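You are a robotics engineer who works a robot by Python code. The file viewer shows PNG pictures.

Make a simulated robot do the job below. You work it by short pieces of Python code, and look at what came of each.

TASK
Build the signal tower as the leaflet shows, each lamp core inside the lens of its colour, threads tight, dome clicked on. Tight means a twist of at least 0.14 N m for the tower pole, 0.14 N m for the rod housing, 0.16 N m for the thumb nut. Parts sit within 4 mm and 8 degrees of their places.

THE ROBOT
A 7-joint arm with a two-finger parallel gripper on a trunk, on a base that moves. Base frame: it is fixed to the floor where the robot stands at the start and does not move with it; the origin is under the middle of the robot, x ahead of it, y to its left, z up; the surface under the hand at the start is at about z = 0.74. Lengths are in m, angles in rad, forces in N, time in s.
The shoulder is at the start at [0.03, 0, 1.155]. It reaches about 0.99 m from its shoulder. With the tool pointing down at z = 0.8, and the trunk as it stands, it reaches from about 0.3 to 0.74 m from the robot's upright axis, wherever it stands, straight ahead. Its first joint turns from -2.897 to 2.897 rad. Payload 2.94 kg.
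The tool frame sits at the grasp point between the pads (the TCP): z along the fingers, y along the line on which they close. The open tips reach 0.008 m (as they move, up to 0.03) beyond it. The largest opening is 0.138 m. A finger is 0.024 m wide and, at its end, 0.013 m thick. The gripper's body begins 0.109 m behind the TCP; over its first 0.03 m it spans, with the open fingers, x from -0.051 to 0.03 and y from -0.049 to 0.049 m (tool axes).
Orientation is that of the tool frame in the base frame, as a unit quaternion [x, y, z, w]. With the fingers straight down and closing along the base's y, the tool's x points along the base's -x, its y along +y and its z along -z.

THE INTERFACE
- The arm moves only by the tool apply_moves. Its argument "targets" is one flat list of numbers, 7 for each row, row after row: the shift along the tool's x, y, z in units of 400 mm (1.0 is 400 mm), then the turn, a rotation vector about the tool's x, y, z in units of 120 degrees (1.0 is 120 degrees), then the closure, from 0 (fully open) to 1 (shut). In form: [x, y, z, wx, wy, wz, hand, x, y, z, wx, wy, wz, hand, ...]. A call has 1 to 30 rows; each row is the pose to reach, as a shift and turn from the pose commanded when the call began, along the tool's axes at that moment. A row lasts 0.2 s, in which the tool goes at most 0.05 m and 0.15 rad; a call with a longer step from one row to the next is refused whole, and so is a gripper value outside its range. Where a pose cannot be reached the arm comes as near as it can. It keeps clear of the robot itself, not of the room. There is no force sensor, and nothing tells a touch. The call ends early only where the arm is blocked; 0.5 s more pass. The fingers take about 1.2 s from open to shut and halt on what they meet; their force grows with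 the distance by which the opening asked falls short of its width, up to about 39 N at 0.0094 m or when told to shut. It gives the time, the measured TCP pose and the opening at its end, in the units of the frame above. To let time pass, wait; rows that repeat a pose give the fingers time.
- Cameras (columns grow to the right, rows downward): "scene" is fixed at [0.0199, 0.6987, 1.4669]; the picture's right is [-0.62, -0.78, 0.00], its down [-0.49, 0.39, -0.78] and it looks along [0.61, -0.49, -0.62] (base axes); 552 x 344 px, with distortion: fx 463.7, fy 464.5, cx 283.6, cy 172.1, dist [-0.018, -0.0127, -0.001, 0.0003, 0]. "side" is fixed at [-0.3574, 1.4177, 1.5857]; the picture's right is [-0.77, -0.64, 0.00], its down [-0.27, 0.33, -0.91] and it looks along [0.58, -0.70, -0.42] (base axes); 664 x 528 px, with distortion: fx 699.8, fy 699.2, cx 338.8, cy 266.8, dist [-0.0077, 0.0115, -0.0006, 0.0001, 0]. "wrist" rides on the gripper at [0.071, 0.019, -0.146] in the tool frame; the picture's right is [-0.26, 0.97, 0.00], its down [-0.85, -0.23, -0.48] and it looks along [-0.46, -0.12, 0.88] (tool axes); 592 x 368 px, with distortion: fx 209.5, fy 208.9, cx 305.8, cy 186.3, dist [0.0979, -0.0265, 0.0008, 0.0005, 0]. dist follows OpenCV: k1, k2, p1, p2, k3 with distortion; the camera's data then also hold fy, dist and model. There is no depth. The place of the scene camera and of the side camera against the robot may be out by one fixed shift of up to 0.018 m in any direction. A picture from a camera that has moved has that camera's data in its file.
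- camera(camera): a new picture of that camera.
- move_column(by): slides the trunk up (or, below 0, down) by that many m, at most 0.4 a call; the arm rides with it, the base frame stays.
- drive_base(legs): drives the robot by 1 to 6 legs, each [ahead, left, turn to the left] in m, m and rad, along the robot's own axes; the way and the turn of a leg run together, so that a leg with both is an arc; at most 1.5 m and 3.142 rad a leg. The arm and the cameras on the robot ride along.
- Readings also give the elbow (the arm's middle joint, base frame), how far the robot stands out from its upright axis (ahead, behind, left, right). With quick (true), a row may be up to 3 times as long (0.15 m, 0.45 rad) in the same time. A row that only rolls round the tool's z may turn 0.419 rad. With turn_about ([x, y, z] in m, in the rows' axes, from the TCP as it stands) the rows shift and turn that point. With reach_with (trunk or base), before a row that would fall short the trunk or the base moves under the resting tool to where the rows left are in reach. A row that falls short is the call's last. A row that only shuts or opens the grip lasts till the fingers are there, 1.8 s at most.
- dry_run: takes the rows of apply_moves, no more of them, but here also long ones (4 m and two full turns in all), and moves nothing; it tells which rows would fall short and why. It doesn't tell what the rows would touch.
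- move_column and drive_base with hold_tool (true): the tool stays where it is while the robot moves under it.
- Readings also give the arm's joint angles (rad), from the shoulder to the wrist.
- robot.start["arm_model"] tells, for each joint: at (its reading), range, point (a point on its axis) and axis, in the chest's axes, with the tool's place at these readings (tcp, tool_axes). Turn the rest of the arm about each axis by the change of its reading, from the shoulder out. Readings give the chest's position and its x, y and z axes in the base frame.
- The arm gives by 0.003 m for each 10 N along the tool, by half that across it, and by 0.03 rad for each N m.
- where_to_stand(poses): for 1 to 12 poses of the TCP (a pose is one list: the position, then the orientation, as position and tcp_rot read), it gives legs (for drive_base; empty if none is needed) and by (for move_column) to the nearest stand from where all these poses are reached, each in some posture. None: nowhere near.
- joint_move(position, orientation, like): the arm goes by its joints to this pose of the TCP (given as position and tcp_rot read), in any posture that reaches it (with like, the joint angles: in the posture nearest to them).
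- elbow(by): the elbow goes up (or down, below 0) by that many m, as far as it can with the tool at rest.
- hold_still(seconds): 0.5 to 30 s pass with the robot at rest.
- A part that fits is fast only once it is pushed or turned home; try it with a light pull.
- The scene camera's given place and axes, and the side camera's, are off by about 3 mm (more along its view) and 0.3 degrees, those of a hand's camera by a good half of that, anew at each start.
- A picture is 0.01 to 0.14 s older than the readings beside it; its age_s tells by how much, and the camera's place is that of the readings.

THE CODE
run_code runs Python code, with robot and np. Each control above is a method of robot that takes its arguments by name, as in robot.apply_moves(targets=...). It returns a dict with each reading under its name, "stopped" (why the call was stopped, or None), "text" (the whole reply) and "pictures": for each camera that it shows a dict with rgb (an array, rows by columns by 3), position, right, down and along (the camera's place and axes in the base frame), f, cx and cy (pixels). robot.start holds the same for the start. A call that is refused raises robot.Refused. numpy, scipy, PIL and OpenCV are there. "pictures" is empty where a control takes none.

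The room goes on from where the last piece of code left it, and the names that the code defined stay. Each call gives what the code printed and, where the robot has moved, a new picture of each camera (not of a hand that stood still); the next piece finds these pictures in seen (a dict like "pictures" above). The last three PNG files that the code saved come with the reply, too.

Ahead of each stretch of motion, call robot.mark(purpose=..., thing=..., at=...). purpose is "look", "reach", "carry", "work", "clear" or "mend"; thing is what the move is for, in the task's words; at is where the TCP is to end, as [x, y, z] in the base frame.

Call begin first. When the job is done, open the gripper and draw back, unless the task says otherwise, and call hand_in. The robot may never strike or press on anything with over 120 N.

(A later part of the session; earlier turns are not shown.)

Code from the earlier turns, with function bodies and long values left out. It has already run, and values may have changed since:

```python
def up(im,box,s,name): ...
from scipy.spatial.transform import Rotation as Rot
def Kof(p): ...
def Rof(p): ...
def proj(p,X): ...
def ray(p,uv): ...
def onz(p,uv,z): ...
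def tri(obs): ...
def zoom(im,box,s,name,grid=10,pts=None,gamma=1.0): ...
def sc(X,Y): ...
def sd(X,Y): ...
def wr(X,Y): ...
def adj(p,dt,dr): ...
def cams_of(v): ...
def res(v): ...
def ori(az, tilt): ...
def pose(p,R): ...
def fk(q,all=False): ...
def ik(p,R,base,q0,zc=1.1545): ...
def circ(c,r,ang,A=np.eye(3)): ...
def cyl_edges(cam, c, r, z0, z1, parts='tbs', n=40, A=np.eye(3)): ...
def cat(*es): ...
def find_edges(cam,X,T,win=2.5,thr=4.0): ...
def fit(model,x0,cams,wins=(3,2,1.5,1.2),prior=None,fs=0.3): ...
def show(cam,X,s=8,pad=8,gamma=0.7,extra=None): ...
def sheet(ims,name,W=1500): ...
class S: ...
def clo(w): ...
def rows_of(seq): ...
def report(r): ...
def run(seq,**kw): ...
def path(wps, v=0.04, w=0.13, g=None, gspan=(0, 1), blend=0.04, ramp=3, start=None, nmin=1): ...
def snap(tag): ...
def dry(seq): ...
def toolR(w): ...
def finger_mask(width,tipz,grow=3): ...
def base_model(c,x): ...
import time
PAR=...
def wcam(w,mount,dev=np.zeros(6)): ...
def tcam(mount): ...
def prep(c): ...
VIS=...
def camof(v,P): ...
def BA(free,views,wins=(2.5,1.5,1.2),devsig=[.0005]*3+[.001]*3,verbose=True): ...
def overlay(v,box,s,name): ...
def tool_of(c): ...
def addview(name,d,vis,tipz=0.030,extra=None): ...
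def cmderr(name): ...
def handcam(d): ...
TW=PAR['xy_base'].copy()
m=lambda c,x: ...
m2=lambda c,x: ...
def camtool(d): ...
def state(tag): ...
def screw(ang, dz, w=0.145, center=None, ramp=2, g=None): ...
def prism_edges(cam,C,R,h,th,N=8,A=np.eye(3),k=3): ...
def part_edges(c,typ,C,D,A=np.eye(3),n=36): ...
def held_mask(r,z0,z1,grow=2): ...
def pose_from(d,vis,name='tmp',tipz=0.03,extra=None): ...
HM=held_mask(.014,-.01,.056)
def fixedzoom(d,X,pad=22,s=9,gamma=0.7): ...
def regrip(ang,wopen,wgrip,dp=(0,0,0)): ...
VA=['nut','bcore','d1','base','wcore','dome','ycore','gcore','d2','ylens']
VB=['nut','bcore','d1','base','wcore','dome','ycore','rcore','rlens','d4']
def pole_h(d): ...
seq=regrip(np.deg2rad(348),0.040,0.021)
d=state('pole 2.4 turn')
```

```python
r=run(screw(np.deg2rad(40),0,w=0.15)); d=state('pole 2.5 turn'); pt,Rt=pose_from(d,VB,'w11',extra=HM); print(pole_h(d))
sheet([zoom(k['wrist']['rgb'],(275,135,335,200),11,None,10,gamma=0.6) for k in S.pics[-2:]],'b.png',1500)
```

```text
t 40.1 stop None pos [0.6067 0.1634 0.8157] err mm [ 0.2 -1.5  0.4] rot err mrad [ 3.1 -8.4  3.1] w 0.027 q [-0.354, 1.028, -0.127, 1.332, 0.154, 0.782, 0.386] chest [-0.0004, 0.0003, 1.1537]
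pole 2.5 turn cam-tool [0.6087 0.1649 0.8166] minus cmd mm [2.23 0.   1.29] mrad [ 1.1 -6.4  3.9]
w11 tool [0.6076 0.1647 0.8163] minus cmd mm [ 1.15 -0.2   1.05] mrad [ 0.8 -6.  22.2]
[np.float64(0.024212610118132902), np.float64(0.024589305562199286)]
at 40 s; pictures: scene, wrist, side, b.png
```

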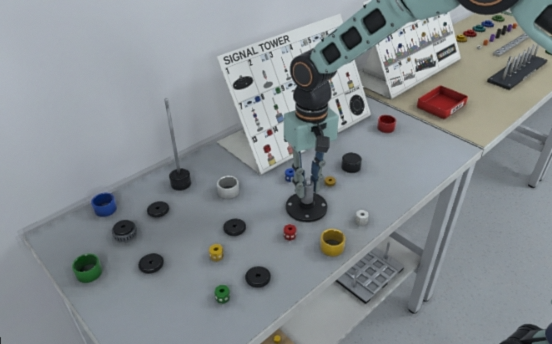

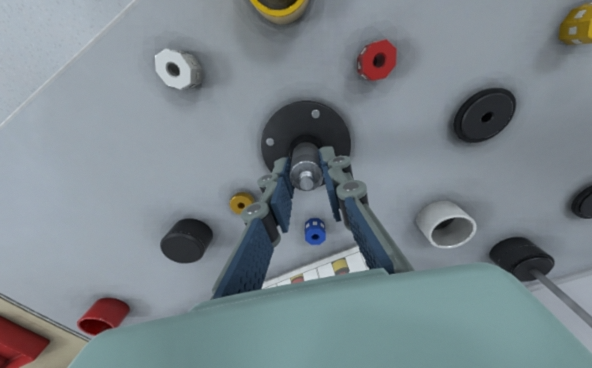

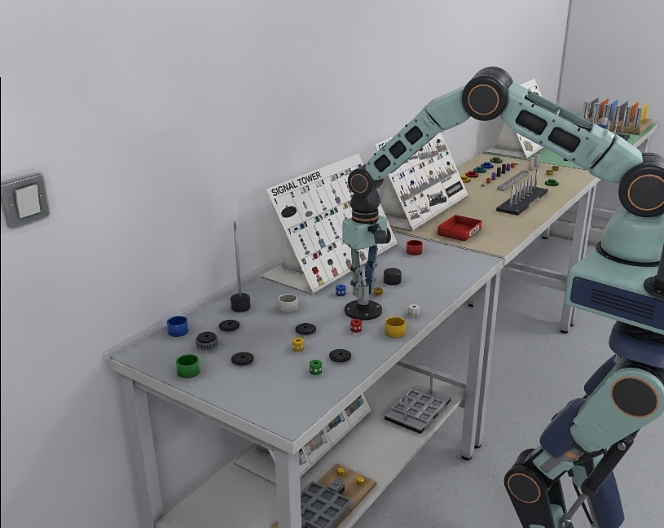

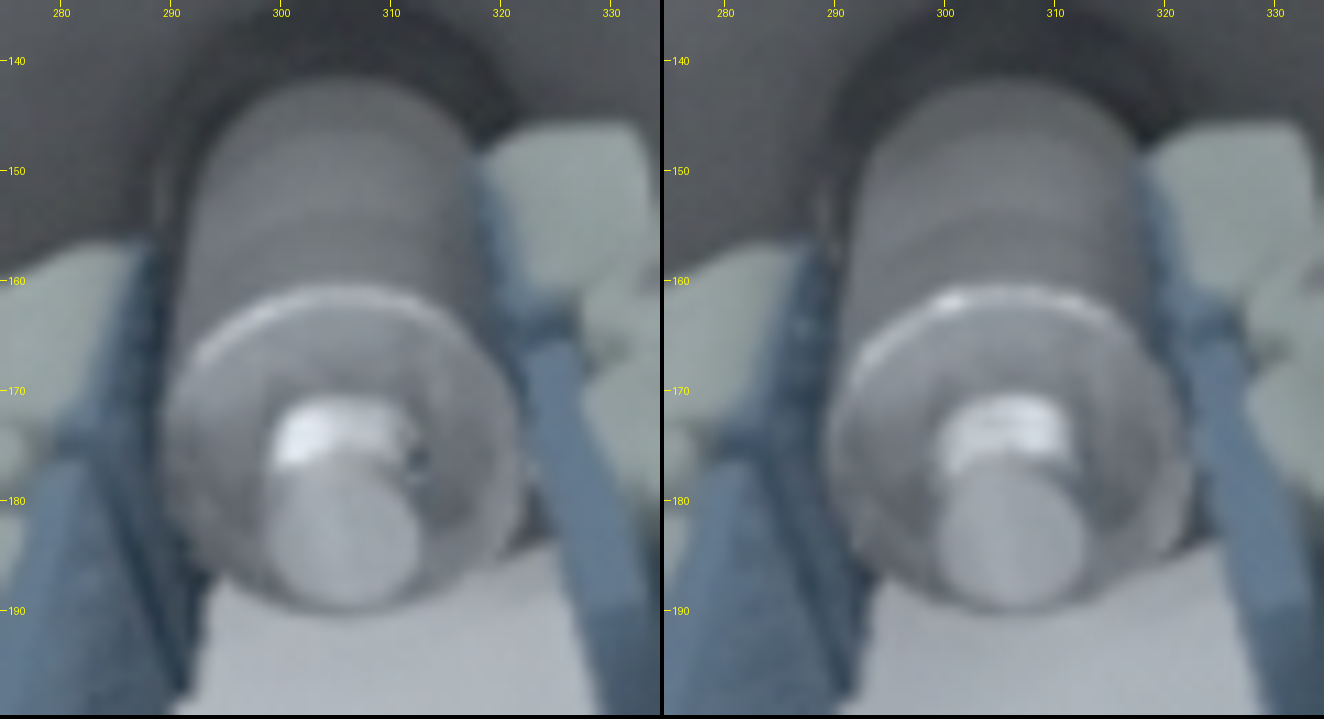

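```python
d=state('pole check'); VB2=VB+['rodbase']
pt,Rt=pose_from(d,VB2,'w11',extra=HM); BA(['w11'],['w11'],wins=(1.5,1.2),devsig=[.002]*3+[.02]*3); cmderr('w11')
overlay('w11',(0,0,592,345),2.5,'a.png')
for v in('w5','w6','w7','w8','w9','w10'):
    BA([v],[v],wins=(1.5,1.2),devsig=[.002]*3+[.02]*3,verbose=False); print(v,np.round(PAR[v]*1e3,1))
```

```text
pole check cam-tool [0.6087 0.1649 0.8166] minus cmd mm [2.23 0.   1.29] mrad [ 1.1 -6.4  3.9]
w11 tool [0.6076 0.1647 0.8164] minus cmd mm [ 1.12 -0.2   1.14] mrad [ 0.9 -5.8 18.8]
{'w11': 0.128}
w11 [-0.0017 -0.0017 -0.0002  0.0001  0.0005  0.022 ] [0.0001 0.0001 0.0001 0.0003 0.0007 0.0002]
w11 tool [0.6076 0.1647 0.8164] minus cmd mm [ 1.15 -0.23  1.09] mrad [ 1.3 -6.  25.9]
w5 [-0.8 -0.6 -0.2 -1.2  2.9  5.1]
w6 [ 0.8  1.2 -1.3 -0.7 -1.4  1.9]
w7 [-0.1 -0.2  0.8 -0.2 -1.1 -1.4]
w8 [ 0.5 -1.1  0.3  1.  -0.5  5.6]
w9 [ 0.5  0.1  1.2  1.   0.1 -1.4]
w10 [ 0.3 -1.   0.8 -0.  -1.6  3.2]
at 40 s; pictures: a.png
```

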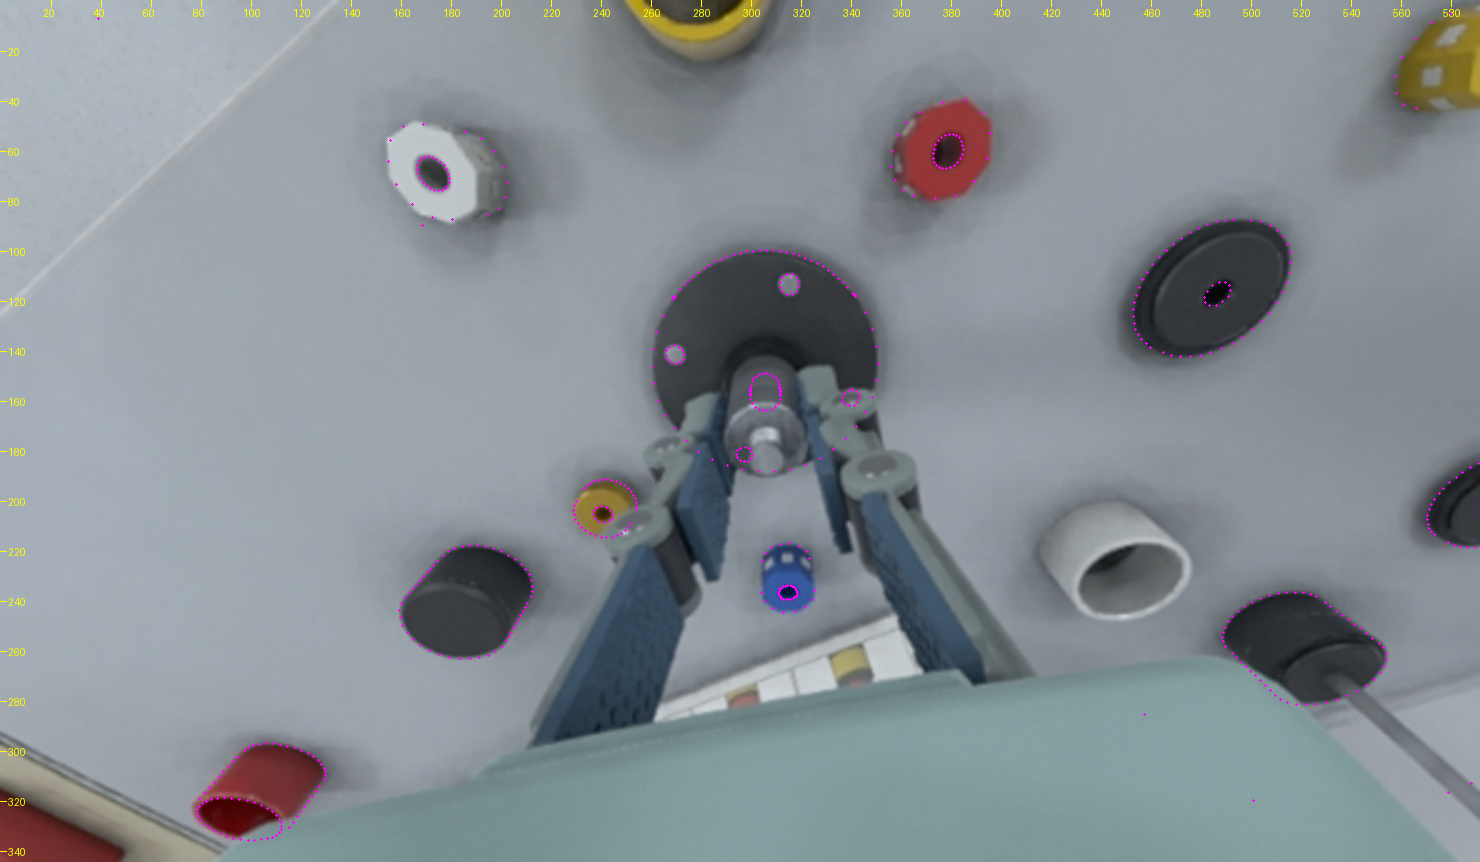

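```python
print([(k['tag'],k['wrist']['age_s']) for k in S.pics[-6:]])
r=robot.hold_still(seconds=0.5); S.r=r; report(r)
d=state('pole check2')
def pose_from(d,vis,name='tmp',tipz=0.03,extra=None):
    addview(name,d,vis,tipz,extra); BA([name],[name],wins=(4,2.5,1.5,1.2),devsig=[.002]*3+[.004,.004,.02],verbose=False); return cmderr(name)
pt,Rt=pose_from(d,VB2,'w12',extra=HM); print(PAR['w12'])
```

```text
[('regripped', 0.073), ('pole 1.5 turn', 0.079), ('pole 2 turns', 0.084), ('pole 2.4 turn', 0.071), ('pole 2.5 turn', 0.099), ('pole check', 0.099)]
t 40.6 stop None pos [0.6067 0.1634 0.8157] err mm [ 0.2 -1.5  0.4] rot err mrad [ 1.2 -8.2  1.2] w 0.027 q [-0.354, 1.028, -0.129, 1.333, 0.154, 0.782, 0.386] chest [-0.0004, 0.0003, 1.1537]
pole check2 cam-tool [0.6088 0.1648 0.8166] minus cmd mm [ 2.27 -0.05  1.32] mrad [ 1.1 -6.9  3. ]
w12 tool [0.6076 0.1646 0.8165] minus cmd mm [ 1.11 -0.24  1.15] mrad [ 1.  -6.4  1.4]
[-0.001  -0.0001 -0.0001 -0.0001  0.0005 -0.0016]
at 41 s; pictures: scene, wrist, side
```

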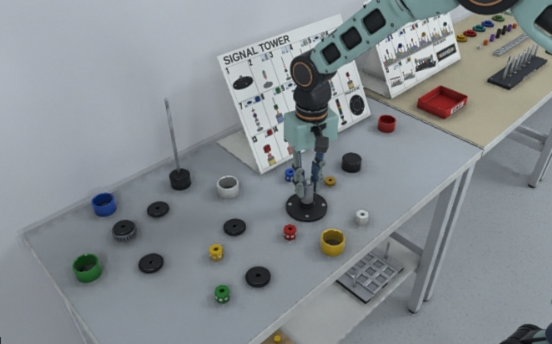

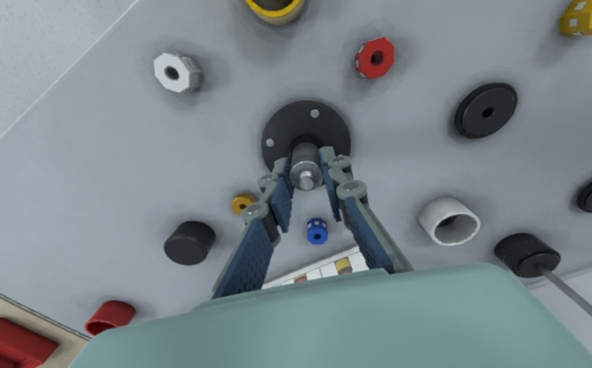

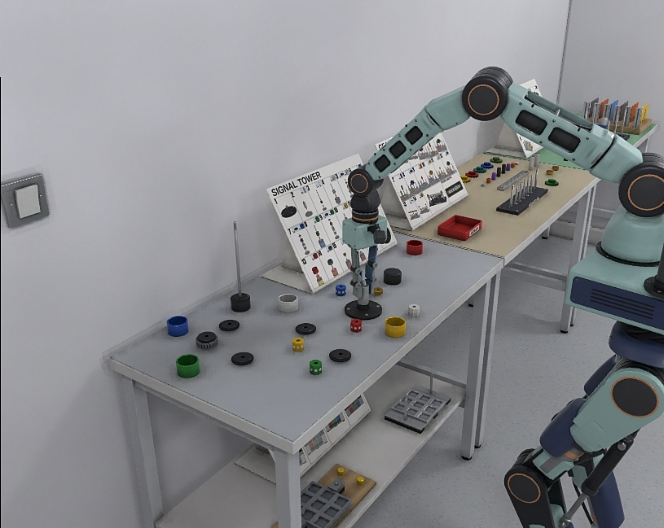

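```python
def settle(seq,f=0.15):
    # split the last step so that the hand arrives gently
    (pa,Ra,ga)=seq[-2] if len(seq)>1 else (S.p,S.R,S.g); pb,Rb,gb=seq[-1]
    rv=(Rb*Ra.inv()).as_rotvec()
    return seq[:-1]+[(pb-f*(np.array(pb)-pa),Rot.from_rotvec(-f*rv)*Rb,gb),seq[-1]]
r=run(settle(screw(np.deg2rad(90),0,w=0.2),0.1)); d=state('pole 2.75 turn'); pt,Rt=pose_from(d,['nut','bcore','d1','base','wcore','dome','rcore','ylens','d4','rodbase'],'w13',extra=HM); print(pole_h(d))
```

```text
t 42.8 stop None pos [0.6062 0.1622 0.8155] err mm [-0.3 -2.7  0.2] rot err mrad [ 3.5 -7.5 -0.3] w 0.027 q [-0.548, 1.08, -0.457, 1.333, 0.548, 0.846, 1.719] chest [-0.0005, 0.0004, 1.1537]
pole 2.75 turn cam-tool [0.6068 0.163  0.816 ] minus cmd mm [ 0.31 -1.89  0.75] mrad [ 4.5 -4.9  0.1]
w13 tool [0.6067 0.1638 0.8163] minus cmd mm [ 0.19 -1.06  1.02] mrad [ 7.6 -3.6  4.5]
[np.float64(0.023862065582845253), np.float64(0.024223923568133653)]
at 43 s; pictures: scene, wrist, side
```

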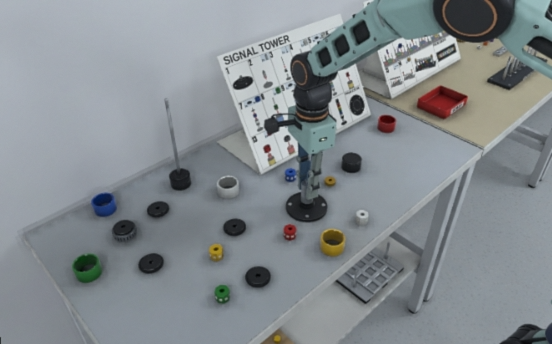

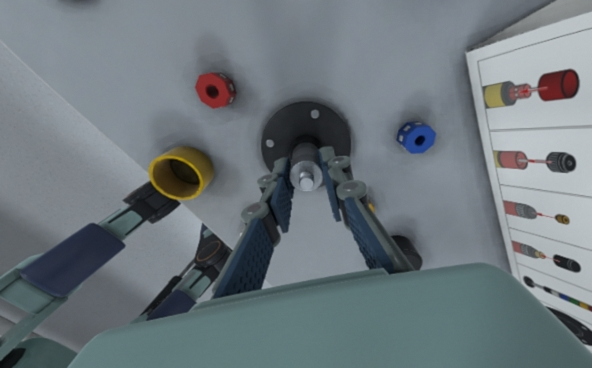

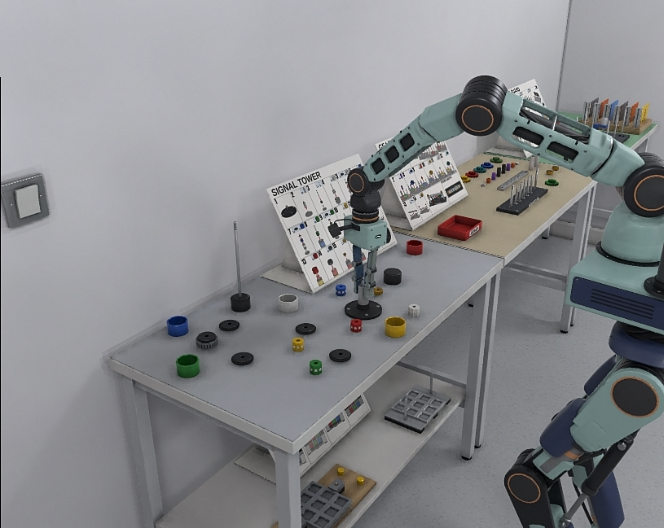

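```python
r=run(settle(screw(np.deg2rad(72),0,w=0.2),0.1)); d=state('pole 2.95 turn'); pt,Rt=pose_from(d,VA,'w14',extra=HM); print(pole_h(d))
sheet([zoom(d['wrist']['rgb'],(255,95,355,205),7,None,10,gamma=0.6)]+fixedzoom(d,[*TW,0.762],20,9),'b.png',1500)
```

```text
t 44.7 stop None pos [0.6055 0.1633 0.8153] err mm [-1.  -1.6  0. ] rot err mrad [ 0.1 -2.  -2.7] w 0.027 q [-0.682, 1.159, -0.702, 1.33, 0.819, 0.944, 2.836] chest [-0.0007, 0.0004, 1.1533]
pole 2.95 turn cam-tool [0.6062 0.1636 0.8167] minus cmd mm [-0.25 -1.31  1.39] mrad [ 2.4 -3.3 -1.3]
w14 tool [0.6061 0.165  0.8156] minus cmd mm [-0.42  0.12  0.29] mrad [ 1.1 -4.4  7.4]
[np.float64(0.0235832052481137), np.float64(0.0238696322851786)]
at 45 s; pictures: scene, wrist, side, b.png
```

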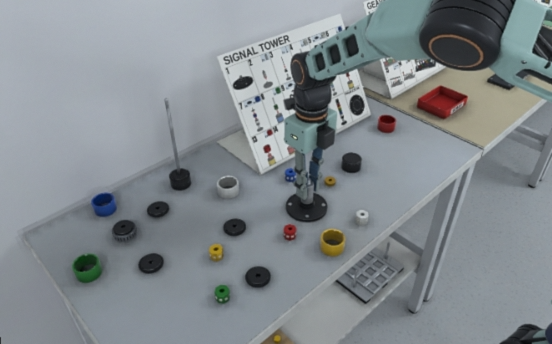

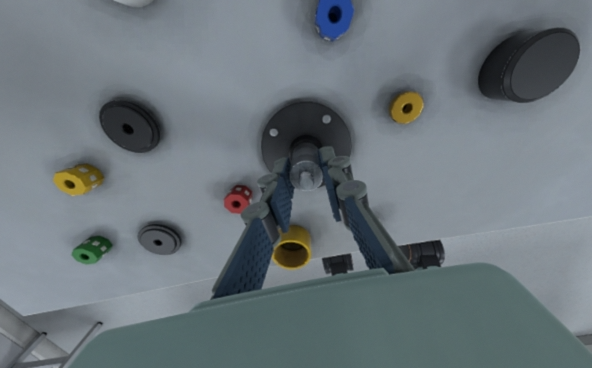

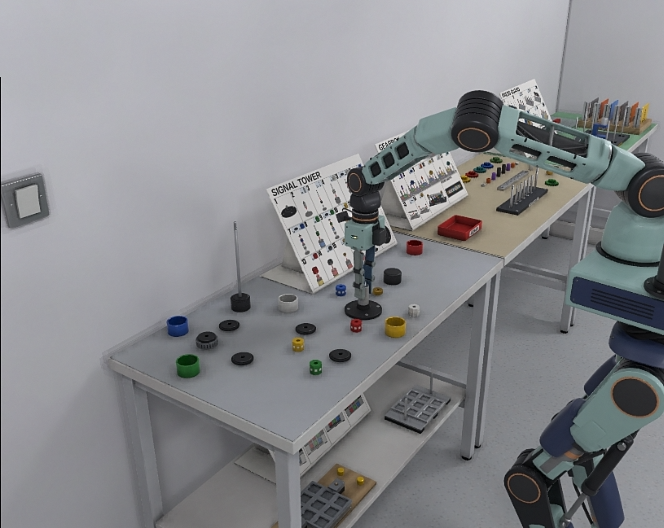

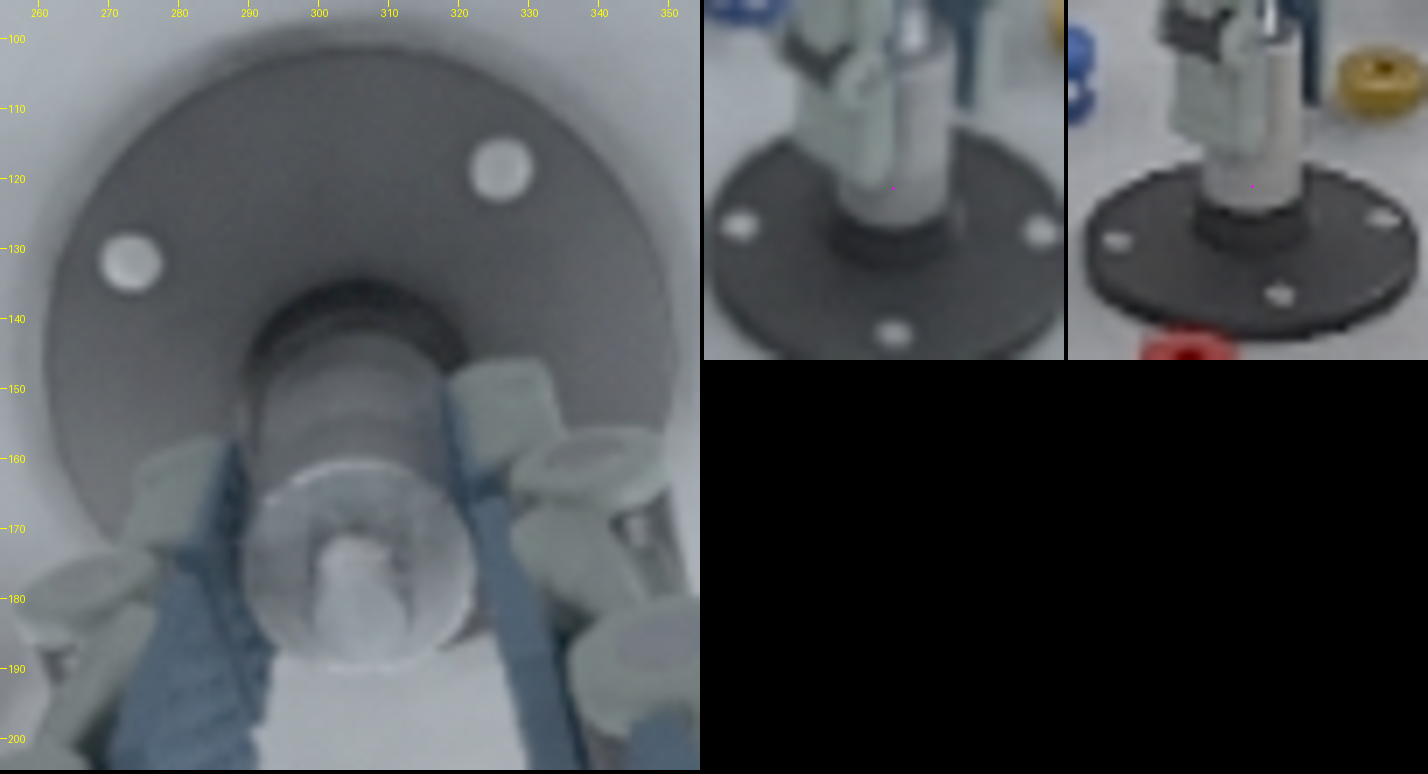

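```python
seq=regrip(np.deg2rad(352),0.040,0.021); r=run(seq)
r=run(settle(screw(np.deg2rad(130),0,w=0.3),0.1)); d=state('pole 3.3 turn'); pt,Rt=pose_from(d,VB,'w15',extra=HM); print(pole_h(d))
```

```text
t 49.5 stop None pos [0.6059 0.1635 0.8137] err mm [-0.6 -1.4 -1.6] rot err mrad [-0.  -2.  -1.1] w 0.027 q [0.061, 1.119, 0.574, 1.323, -0.681, 0.894, -2.424] chest [-0.0004, 0.0005, 1.1537]
t 52.3 stop None pos [0.6063 0.1629 0.8154] err mm [-0.2 -2.   0.1] rot err mrad [1.8 0.8 7.2] w 0.027 q [-0.209, 1.033, 0.106, 1.325, -0.127, 0.791, -0.49] chest [0.0019, 0.0001, 1.1534]
pole 3.3 turn cam-tool [0.6054 0.1636 0.8139] minus cmd mm [-1.07 -1.25 -1.43] mrad [-0.5  1.7  7.4]
w15 tool [0.6068 0.1646 0.8148] minus cmd mm [ 0.31 -0.31 -0.5 ] mrad [-0.5  1.8  5.8]
[np.float64(0.023222732956129023), np.float64(0.023422095066279774)]
at 52 s; pictures: scene, wrist, side
```

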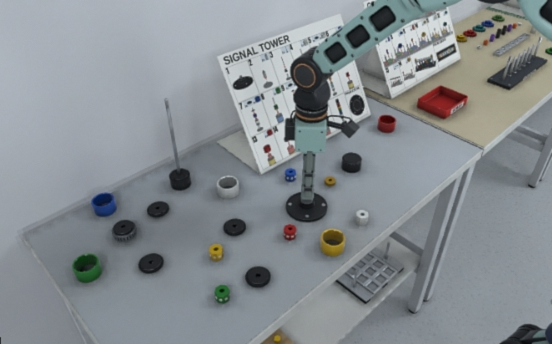

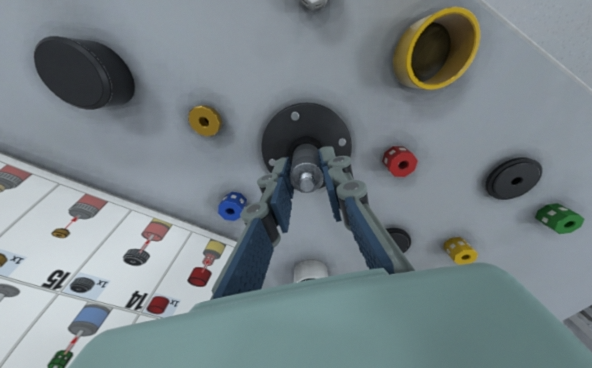

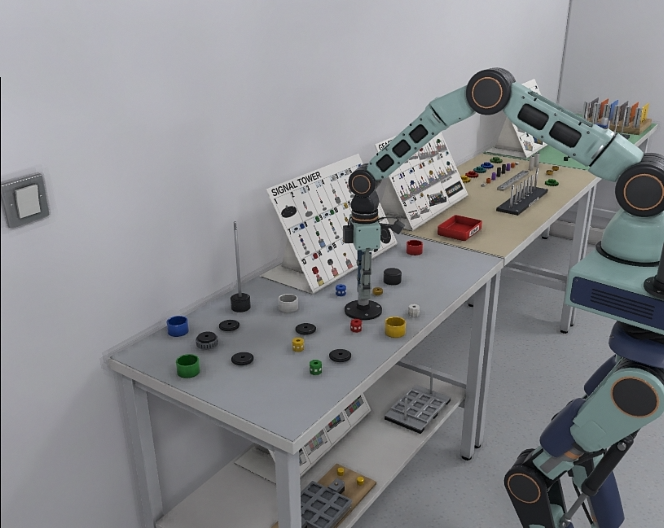

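```python
r=run(settle(screw(np.deg2rad(60),0,w=0.2),0.05)); d=state('pole 3.5 turn'); pt,Rt=pose_from(d,VB2,'w16',extra=HM); print(pole_h(d))
sheet([zoom(k['wrist']['rgb'],(275,135,335,200),11,None,10,gamma=0.6) for k in S.pics[-2:]],'b.png',1500)
```

```text
t 54.2 stop None pos [0.6065 0.1638 0.8159] err mm [ 0.  -1.1  0.6] rot err mrad [ 1.8 -2.2  9.1] w 0.0266 q [-0.349, 1.031, -0.12, 1.326, 0.148, 0.791, 0.382] chest [0.0018, 0.0001, 1.1535]
pole 3.5 turn cam-tool [0.607  0.1661 0.8151] minus cmd mm [ 0.52  1.26 -0.24] mrad [ 4.  -2.8  7.4]
w16 tool [0.6074 0.1648 0.8159] minus cmd mm [ 0.89 -0.08  0.58] mrad [1.8 0.5 7.8]
[np.float64(0.02335631377353528), np.float64(0.023422414945029633)]
at 54 s; pictures: scene, wrist, side, b.png
```

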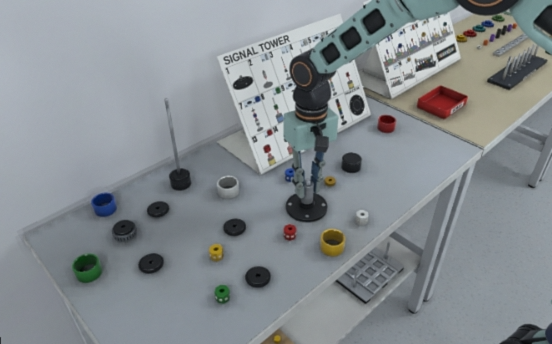

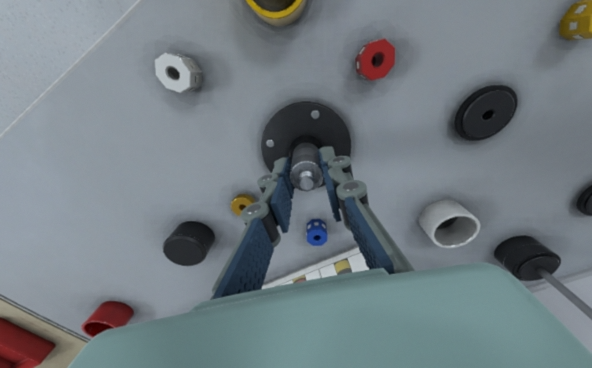

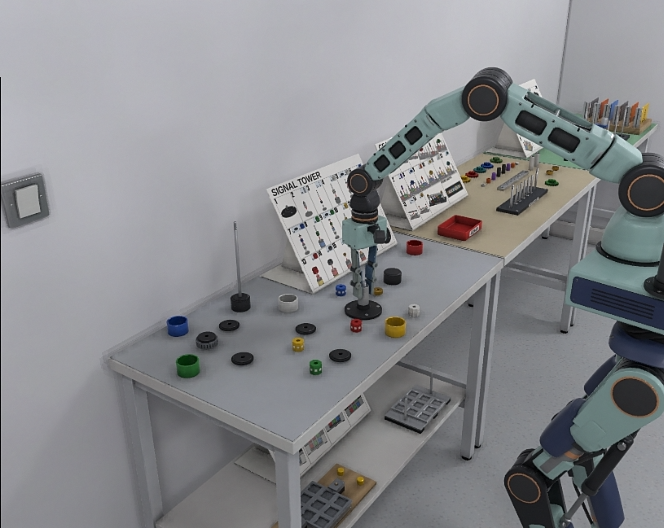

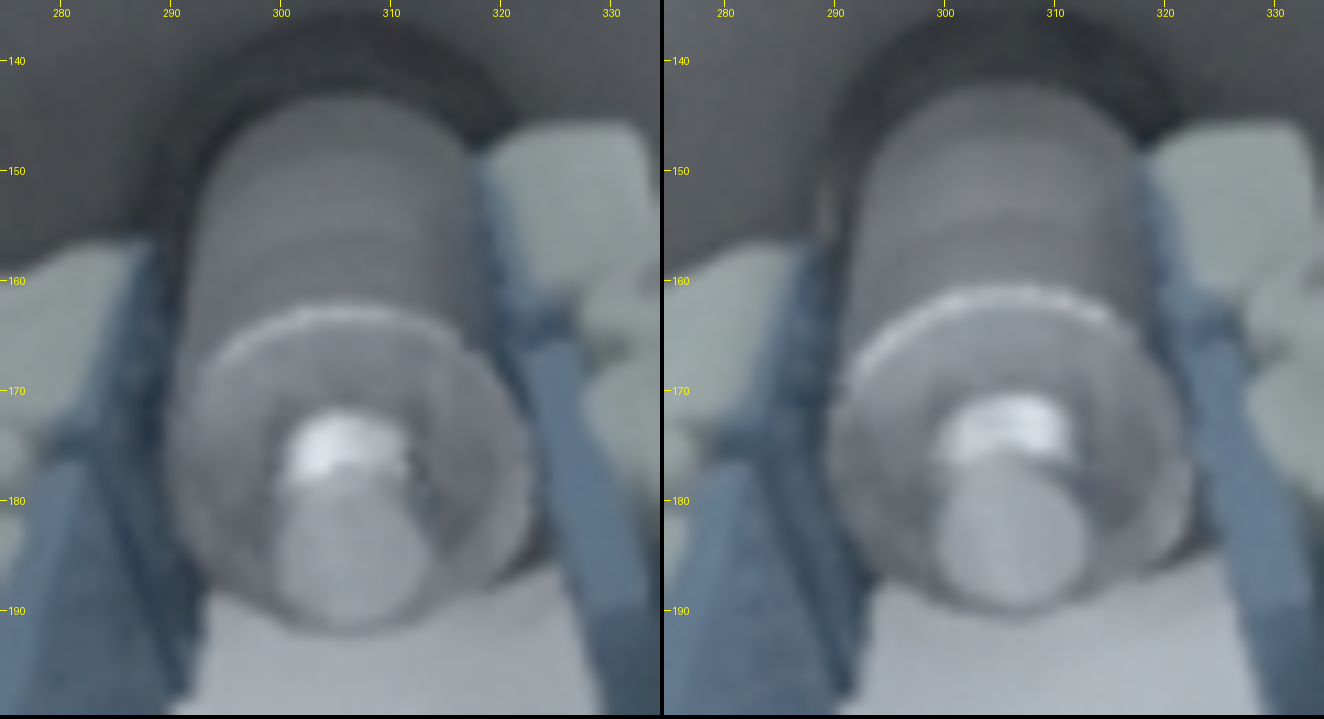

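```python
r=run([(S.p,S.R,1.0)]+settle(screw(np.deg2rad(22),0,w=0.1,g=1.0),0.05)); d=state('pole firm'); pt,Rt=pose_from(d,VB2,'w17',extra=HM); print(pole_h(d))
```

```text
t 56.0 stop None pos [0.6057 0.1633 0.8164] err mm [-0.8 -1.6  1.1] rot err mrad [ 1.9 -0.6 15.1] w 0.0266 q [-0.4, 1.037, -0.202, 1.328, 0.248, 0.799, 0.702] chest [0.0018, 0.0002, 1.1535]
pole firm cam-tool [0.6074 0.1646 0.8155] minus cmd mm [ 0.92 -0.32  0.22] mrad [ 1.6 -0.2 15.4]
w17 tool [0.6063 0.1651 0.8155] minus cmd mm [-0.17  0.17  0.2 ] mrad [ 4.4  1.6 14. ]
[np.float64(0.02340372706565595), np.float64(0.023469276813828148)]
at 56 s; pictures: scene, wrist, side
```

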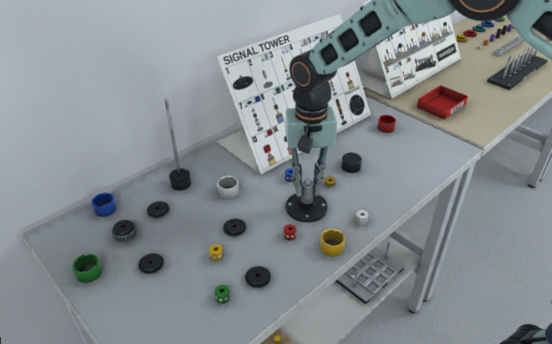

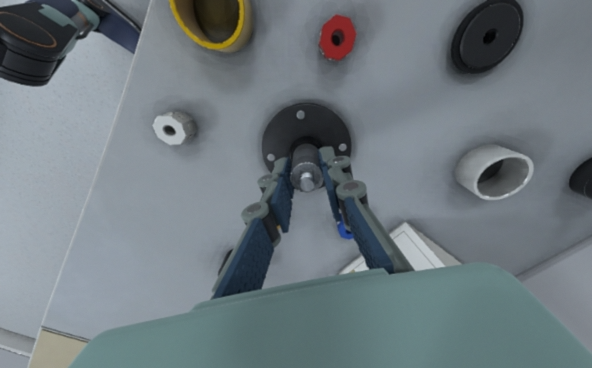

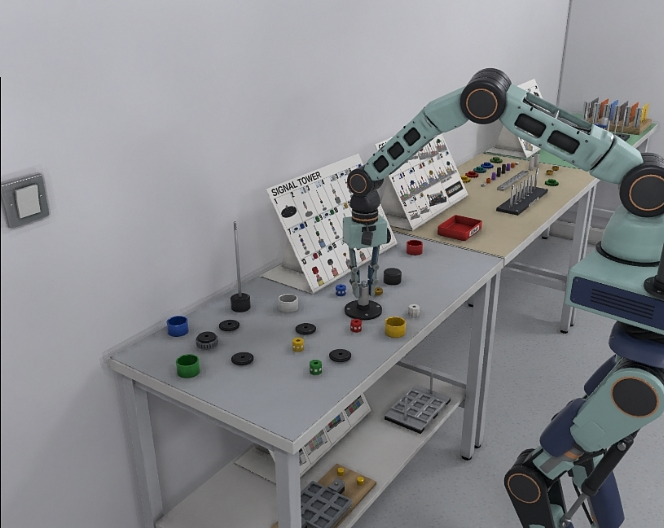

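```python
robot.mark(purpose='clear',thing='tower pole',at=[*map(float,TW),0.93])
st=(S.p,S.R,clo(0.042))
seq=[st]+path([(S.p+[0,0,0.05],S.R),([*TW,0.93],ori(0,0))],v=0.04,start=st,blend=0.02)
r=run(seq); d=state('pole released')
robot.mark(purpose='reach',thing='rod housing',at=[*map(float,PAR['xy_rodbase']),0.89])
r=robot.drive_base(legs=[[0.145,0.29,0.0]]); S.r=r; print(r['text'])
```

```text
t 59.4 stop None pos [0.6054 0.1629 0.9293] err mm [-1.1 -2.  -0.7] rot err mrad [-0.  2. -0.] w 0.0416 q [-0.351, 0.841, -0.124, 1.33, 0.112, 0.979, 0.204] chest [0.0001, -0.0002, 1.1541]
pole released cam-tool [0.6071 0.1639 0.9287] minus cmd mm [ 0.61 -0.97 -1.29] mrad [-1.   1.5  0.7]
time: 62.6
position: [0.7548, 0.4449, 0.9297]
tcp_rot: [0.001, 1.0, 0.0, -0.001]
gripper_width: 0.0416
joint angles: [-0.351, 0.841, -0.126, 1.33, 0.112, 0.979, 0.204]
elbow: [0.4552, 0.379, 1.3691]
trunk travel left (down, up): [-0.374, 0.079]
robot x, y, heading: [0.1459, 0.2885, -0.005]
stands out: [0.658, 0.283, 0.283, 0.283]
chest position: [0.1469, 0.2841, 1.1548]
chest axes: [[1.0, -0.0032, 0.0], [0.0032, 1.0, 0.0001], [0.0, -0.0001, 1.0]]
at 63 s; pictures: scene, wrist, side
```

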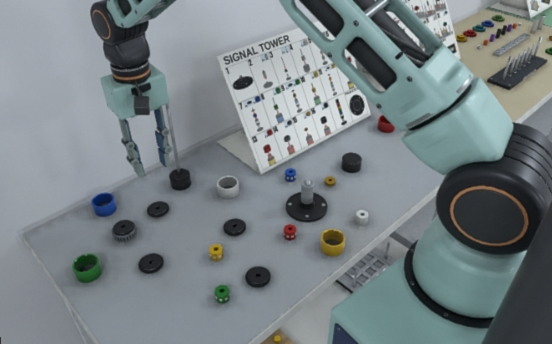

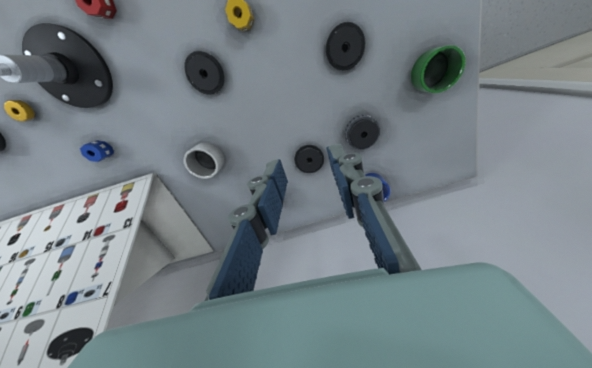

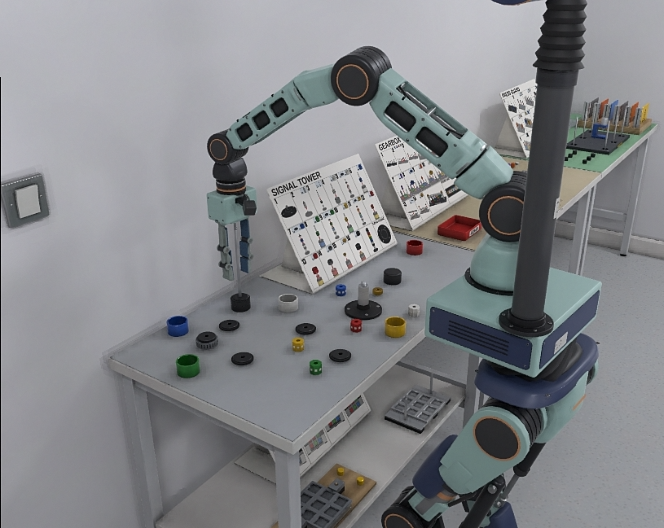

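```python
BASE=(0.1465,0.286,-0.001)
d=snap('after drive'); pt,Rt=camtool(d); print(pt,(Rt*ori(0,0).inv()).as_rotvec())
S.p=pt.copy(); S.R=ori(0,0); d['p']=S.p.copy(); d['R']=S.R
addview('w18',d,['nut','bcore','d1','base','ycore','rcore','d3','d4','buz','glens'],extra=None)
BA(['w18'],['w18'],wins=(4,2.5,1.5),devsig=[.004]*3+[.006]*3); cmderr('w18')
# white lens: start from its inner rim seen here
c=camof('w18',PAR); print(onz(c,[(201.5,164)],PAR['zt'][0]+.03),PAR['xy_wlens'])
zoom(c['rgb'],(170,130,240,190),10,'b.png')
overlay('w18',(0,0,592,300),2.5,'a.png')
```

```text
[0.7546 0.4475 0.9308] [-0.0003  0.0015 -0.0028]
{'w18': 0.186}
w18 [ 0.002  -0.0008 -0.0002  0.0002  0.0029 -0.0022] [0.0005 0.0002 0.0002 0.0006 0.0014 0.0002]
w18 tool [0.7561 0.4466 0.9304] minus cmd mm [ 1.51 -0.9  -0.43] mrad [-0.2  4.5 -5.1]
[[0.7646 0.2768 0.7678]] [0.7608 0.278 ]
at 63 s; pictures: b.png, a.png
```

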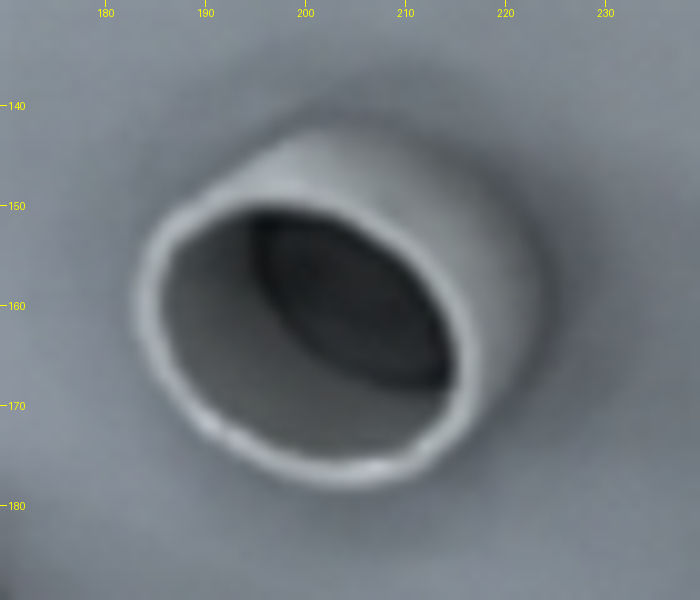

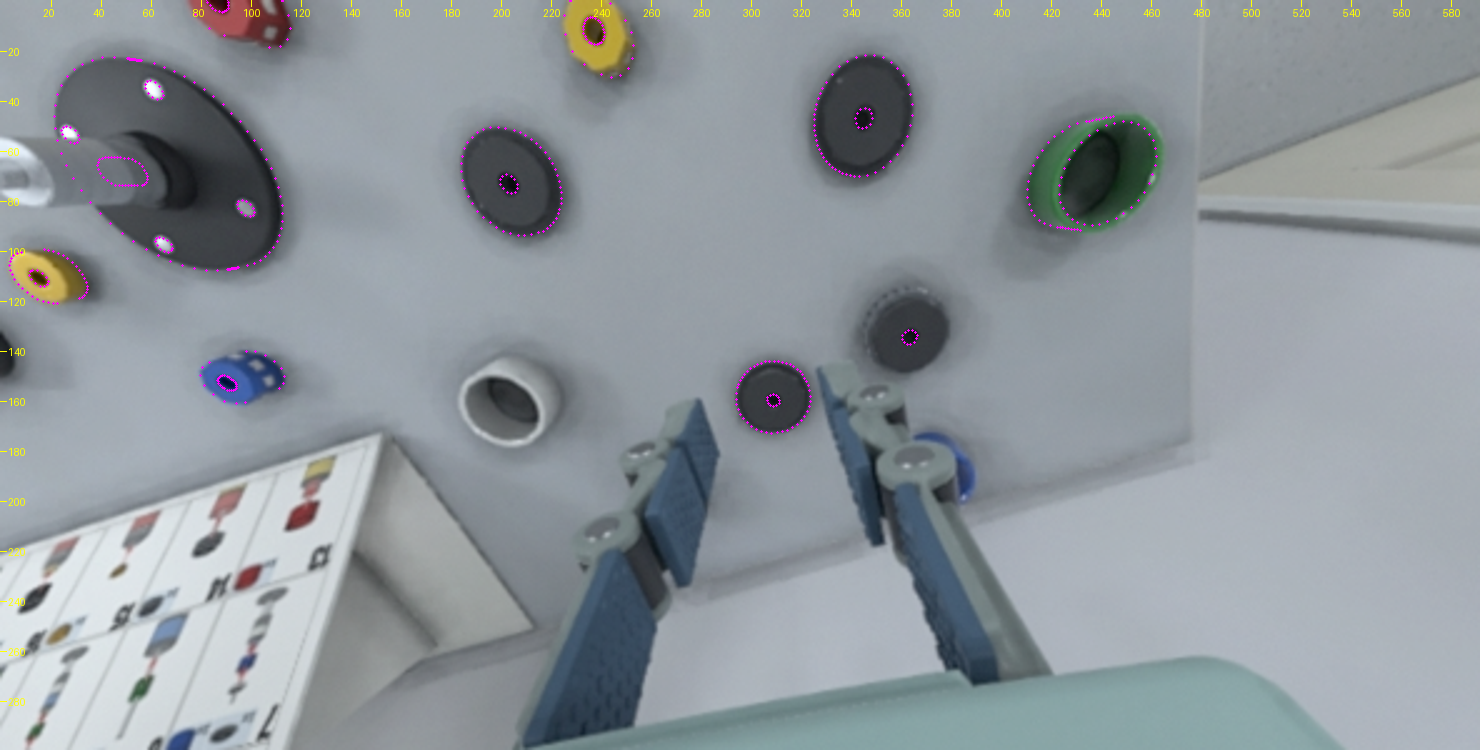

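```python
PAR['xy_wlens']=np.array([0.7635,0.2768]); VIS['w18']+=['wlens']
for v in('w12','w17'): VIS[v]=VIS[v]+['wlens']
VIS['w15']=['nut','bcore','base','dome','ycore','rcore','gcore','d2','ylens']
VIS['w17']=['base','wcore','rcore','d1','wlens','ylens']
DEV=[.0012]*3+[.002,.002,.004]
MAPV=['scene','side','w0','w1','w2','w3','w4','w7','w12','w15','w17','w18']
free=[k for k in PAR if not(k.startswith('w') and k[1:].isdigit()) and k!='tmp']+[v for v in MAPV if v[0]=='w']
t=time.time();BA(free,MAPV,wins=(2,1.3),devsig=DEV,verbose=False);print(time.time()-t)
for k in free: print(k,PAR[k])
pt,Rt=cmderr('w18')
S.p=S.p+0.7*(pt-S.p); S.R=ori(-0.2,0)
rod=PAR['xy_rodbase']
seq=settle(path([([rod[0]-0.065,rod[1]+0.004,0.905],ori(4,0)),([rod[0]-0.02,rod[1]-0.001,0.893],ori(4,0))],v=0.035,blend=0.03))
dry(seq)
r=run(seq); d=state('before rod')
```

```text
25.7636935710907
zt [0.7376]
lens [0.0246 0.0302 0.0216]
core [0.0132 0.0229 0.0047]
disc [0.0249 0.003  0.0071 0.0043 0.0093]
buz [0.0044 0.025 ]
dome [0.0247 0.0283]
nut [0.0135 0.0043 0.0138 0.0044]
hous [0.0245 0.0298 0.0042 0.2375]
pole [0.0138 0.049 ]
base [ 0.048   0.0072  0.0383 -0.6944  0.0038  0.0058  0.0231  0.0331  0.0103]
xy_ylens [0.4811 0.2026]
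xy_glens [0.7307 0.6279]
xy_blens [0.8878 0.5304]
xy_rlens [ 0.7162 -0.2293]
xy_wlens [0.7629 0.2762]
xy_rcore [0.561  0.2517]
xy_gcore [0.5161 0.4515]
xy_bcore [0.7099 0.1284]
xy_ycore [0.6101 0.4055]
xy_wcore [0.4964 0.0991]
xy_d1 [0.6529 0.3323]
xy_d2 [0.5123 0.3722]
xy_d3 [0.673  0.5213]
xy_d4 [0.8082 0.4378]
xy_buz [0.785  0.5275]
xy_dome [ 0.65   -0.0223]
xy_nut [0.6342 0.0664]
xy_rodbase [0.8602 0.3509]
xy_poletip [0.5034 0.02  ]
xy_base [0.6068 0.1649]
common [ 0.0114 -0.0034  0.0033]
scene [-0.0005  0.      0.0007 -0.0011  0.0058  0.0005]
side [ 0.0018 -0.0004 -0.0003  0.0001 -0.001  -0.0002]
mount [-0.0004  0.0001  0.0001 -0.0013  0.0003 -0.0026]
bias [-0.1493 -0.0715 -0.155 ]
f0 [0.0699 0.0093]
f1 [0.0306 0.0304]
w0 [-0.0001 -0.001   0.0004 -0.0004 -0.0002 -0.0002]
w1 [-0.0002  0.0003 -0.0008  0.0004  0.0002 -0.0009]
w2 [ 0.0003 -0.0002 -0.0004 -0.0007  0.0007  0.0006]
w3 [ 0.0006 -0.      0.0004  0.0004  0.0011  0.0005]
w4 [ 0.0002  0.0006 -0.0002 -0.0001 -0.0007  0.0014]
w7 [-0.0001 -0.0002  0.0006 -0.0002 -0.001  -0.0002]
w12 [-0.0012 -0.0002 -0.0002  0.0001  0.001  -0.0002]
w15 [ 0.001   0.0006  0.0007  0.0009 -0.0008 -0.0008]
w17 [-0.0015  0.0005  0.0002  0.0008  0.      0.0005]
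w18 [ 0.0007 -0.0003 -0.0008 -0.0009  0.0012 -0.0003]
w18 tool [0.7551 0.4471 0.93  ] minus cmd mm [ 0.52 -0.42 -0.83] mrad [-1.3  2.8 -3.1]
every row is in reach
t 64.4 stop None pos [0.8379 0.3485 0.8914] err mm [-2.3 -1.4 -1.6] rot err mrad [-2.2  5.9  0.2] w 0.0416 q [-0.145, 1.103, -0.101, 0.929, 0.096, 1.119, -0.017] chest [0.1469, 0.2845, 1.1548]
before rod cam-tool [0.8397 0.3508 0.8912] minus cmd mm [-0.45  0.94 -1.79] mrad [-5.8  3.7  1.6]
at 64 s; pictures: scene, wrist, side
```

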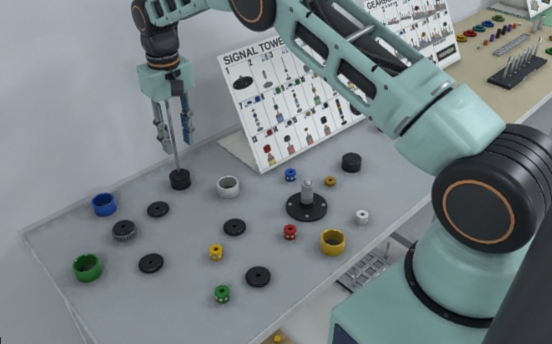

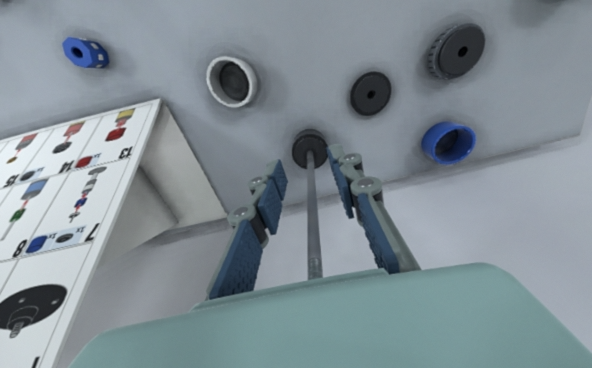

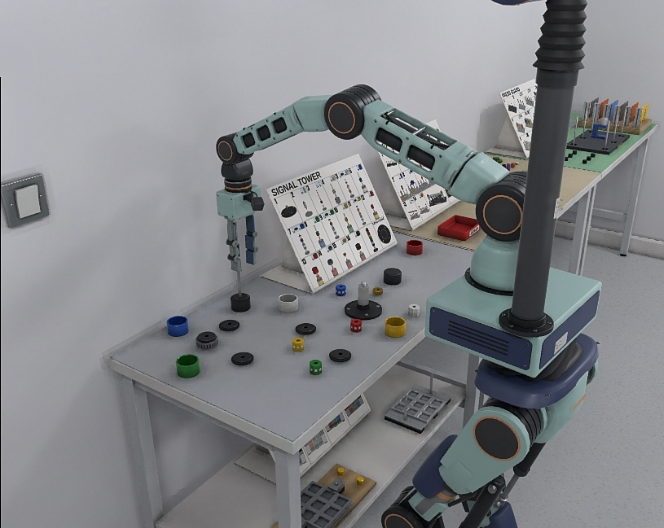

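```python
pt,Rt=pose_from(d,['bcore','wlens','d4','buz','blens','rodbase'],'w19')
BA(['w19','xy_rodbase','xy_blens','xy_buz','xy_wlens'],['w19','scene','side','w18','w12','w0'],wins=(1.5,1.2),devsig=DEV); pt,Rt=cmderr('w19')
overlay('w19',(40,0,520,300),3,'a.png')
zoom(d['wrist']['rgb'],(270,115,350,290),6,'b.png',10,gamma=0.6)
```

```text
w19 tool [0.8395 0.35   0.8915] minus cmd mm [-0.64  0.17 -1.55] mrad [-5.2  4.   0.1]
{'w19': 0.137, 'scene': 0.113, 'side': 0.123, 'w18': 0.134, 'w12': 0.125, 'w0': 0.133}
w19 [-0.0002 -0.0008  0.0003  0.0007  0.     -0.001 ] [0.0005 0.0002 0.0002 0.0007 0.0016 0.0005]
xy_rodbase [0.8601 0.3508] [0.0001 0.0001]
xy_blens [0.8875 0.5305] [0.0002 0.0001]
xy_buz [0.7849 0.5276] [0.0002 0.0002]
xy_wlens [0.763  0.2762] [0.0001 0.0001]
w19 tool [0.8394 0.35   0.8915] minus cmd mm [-0.71  0.18 -1.53] mrad [-5.1  3.7  0.6]
at 64 s; pictures: a.png, b.png
```

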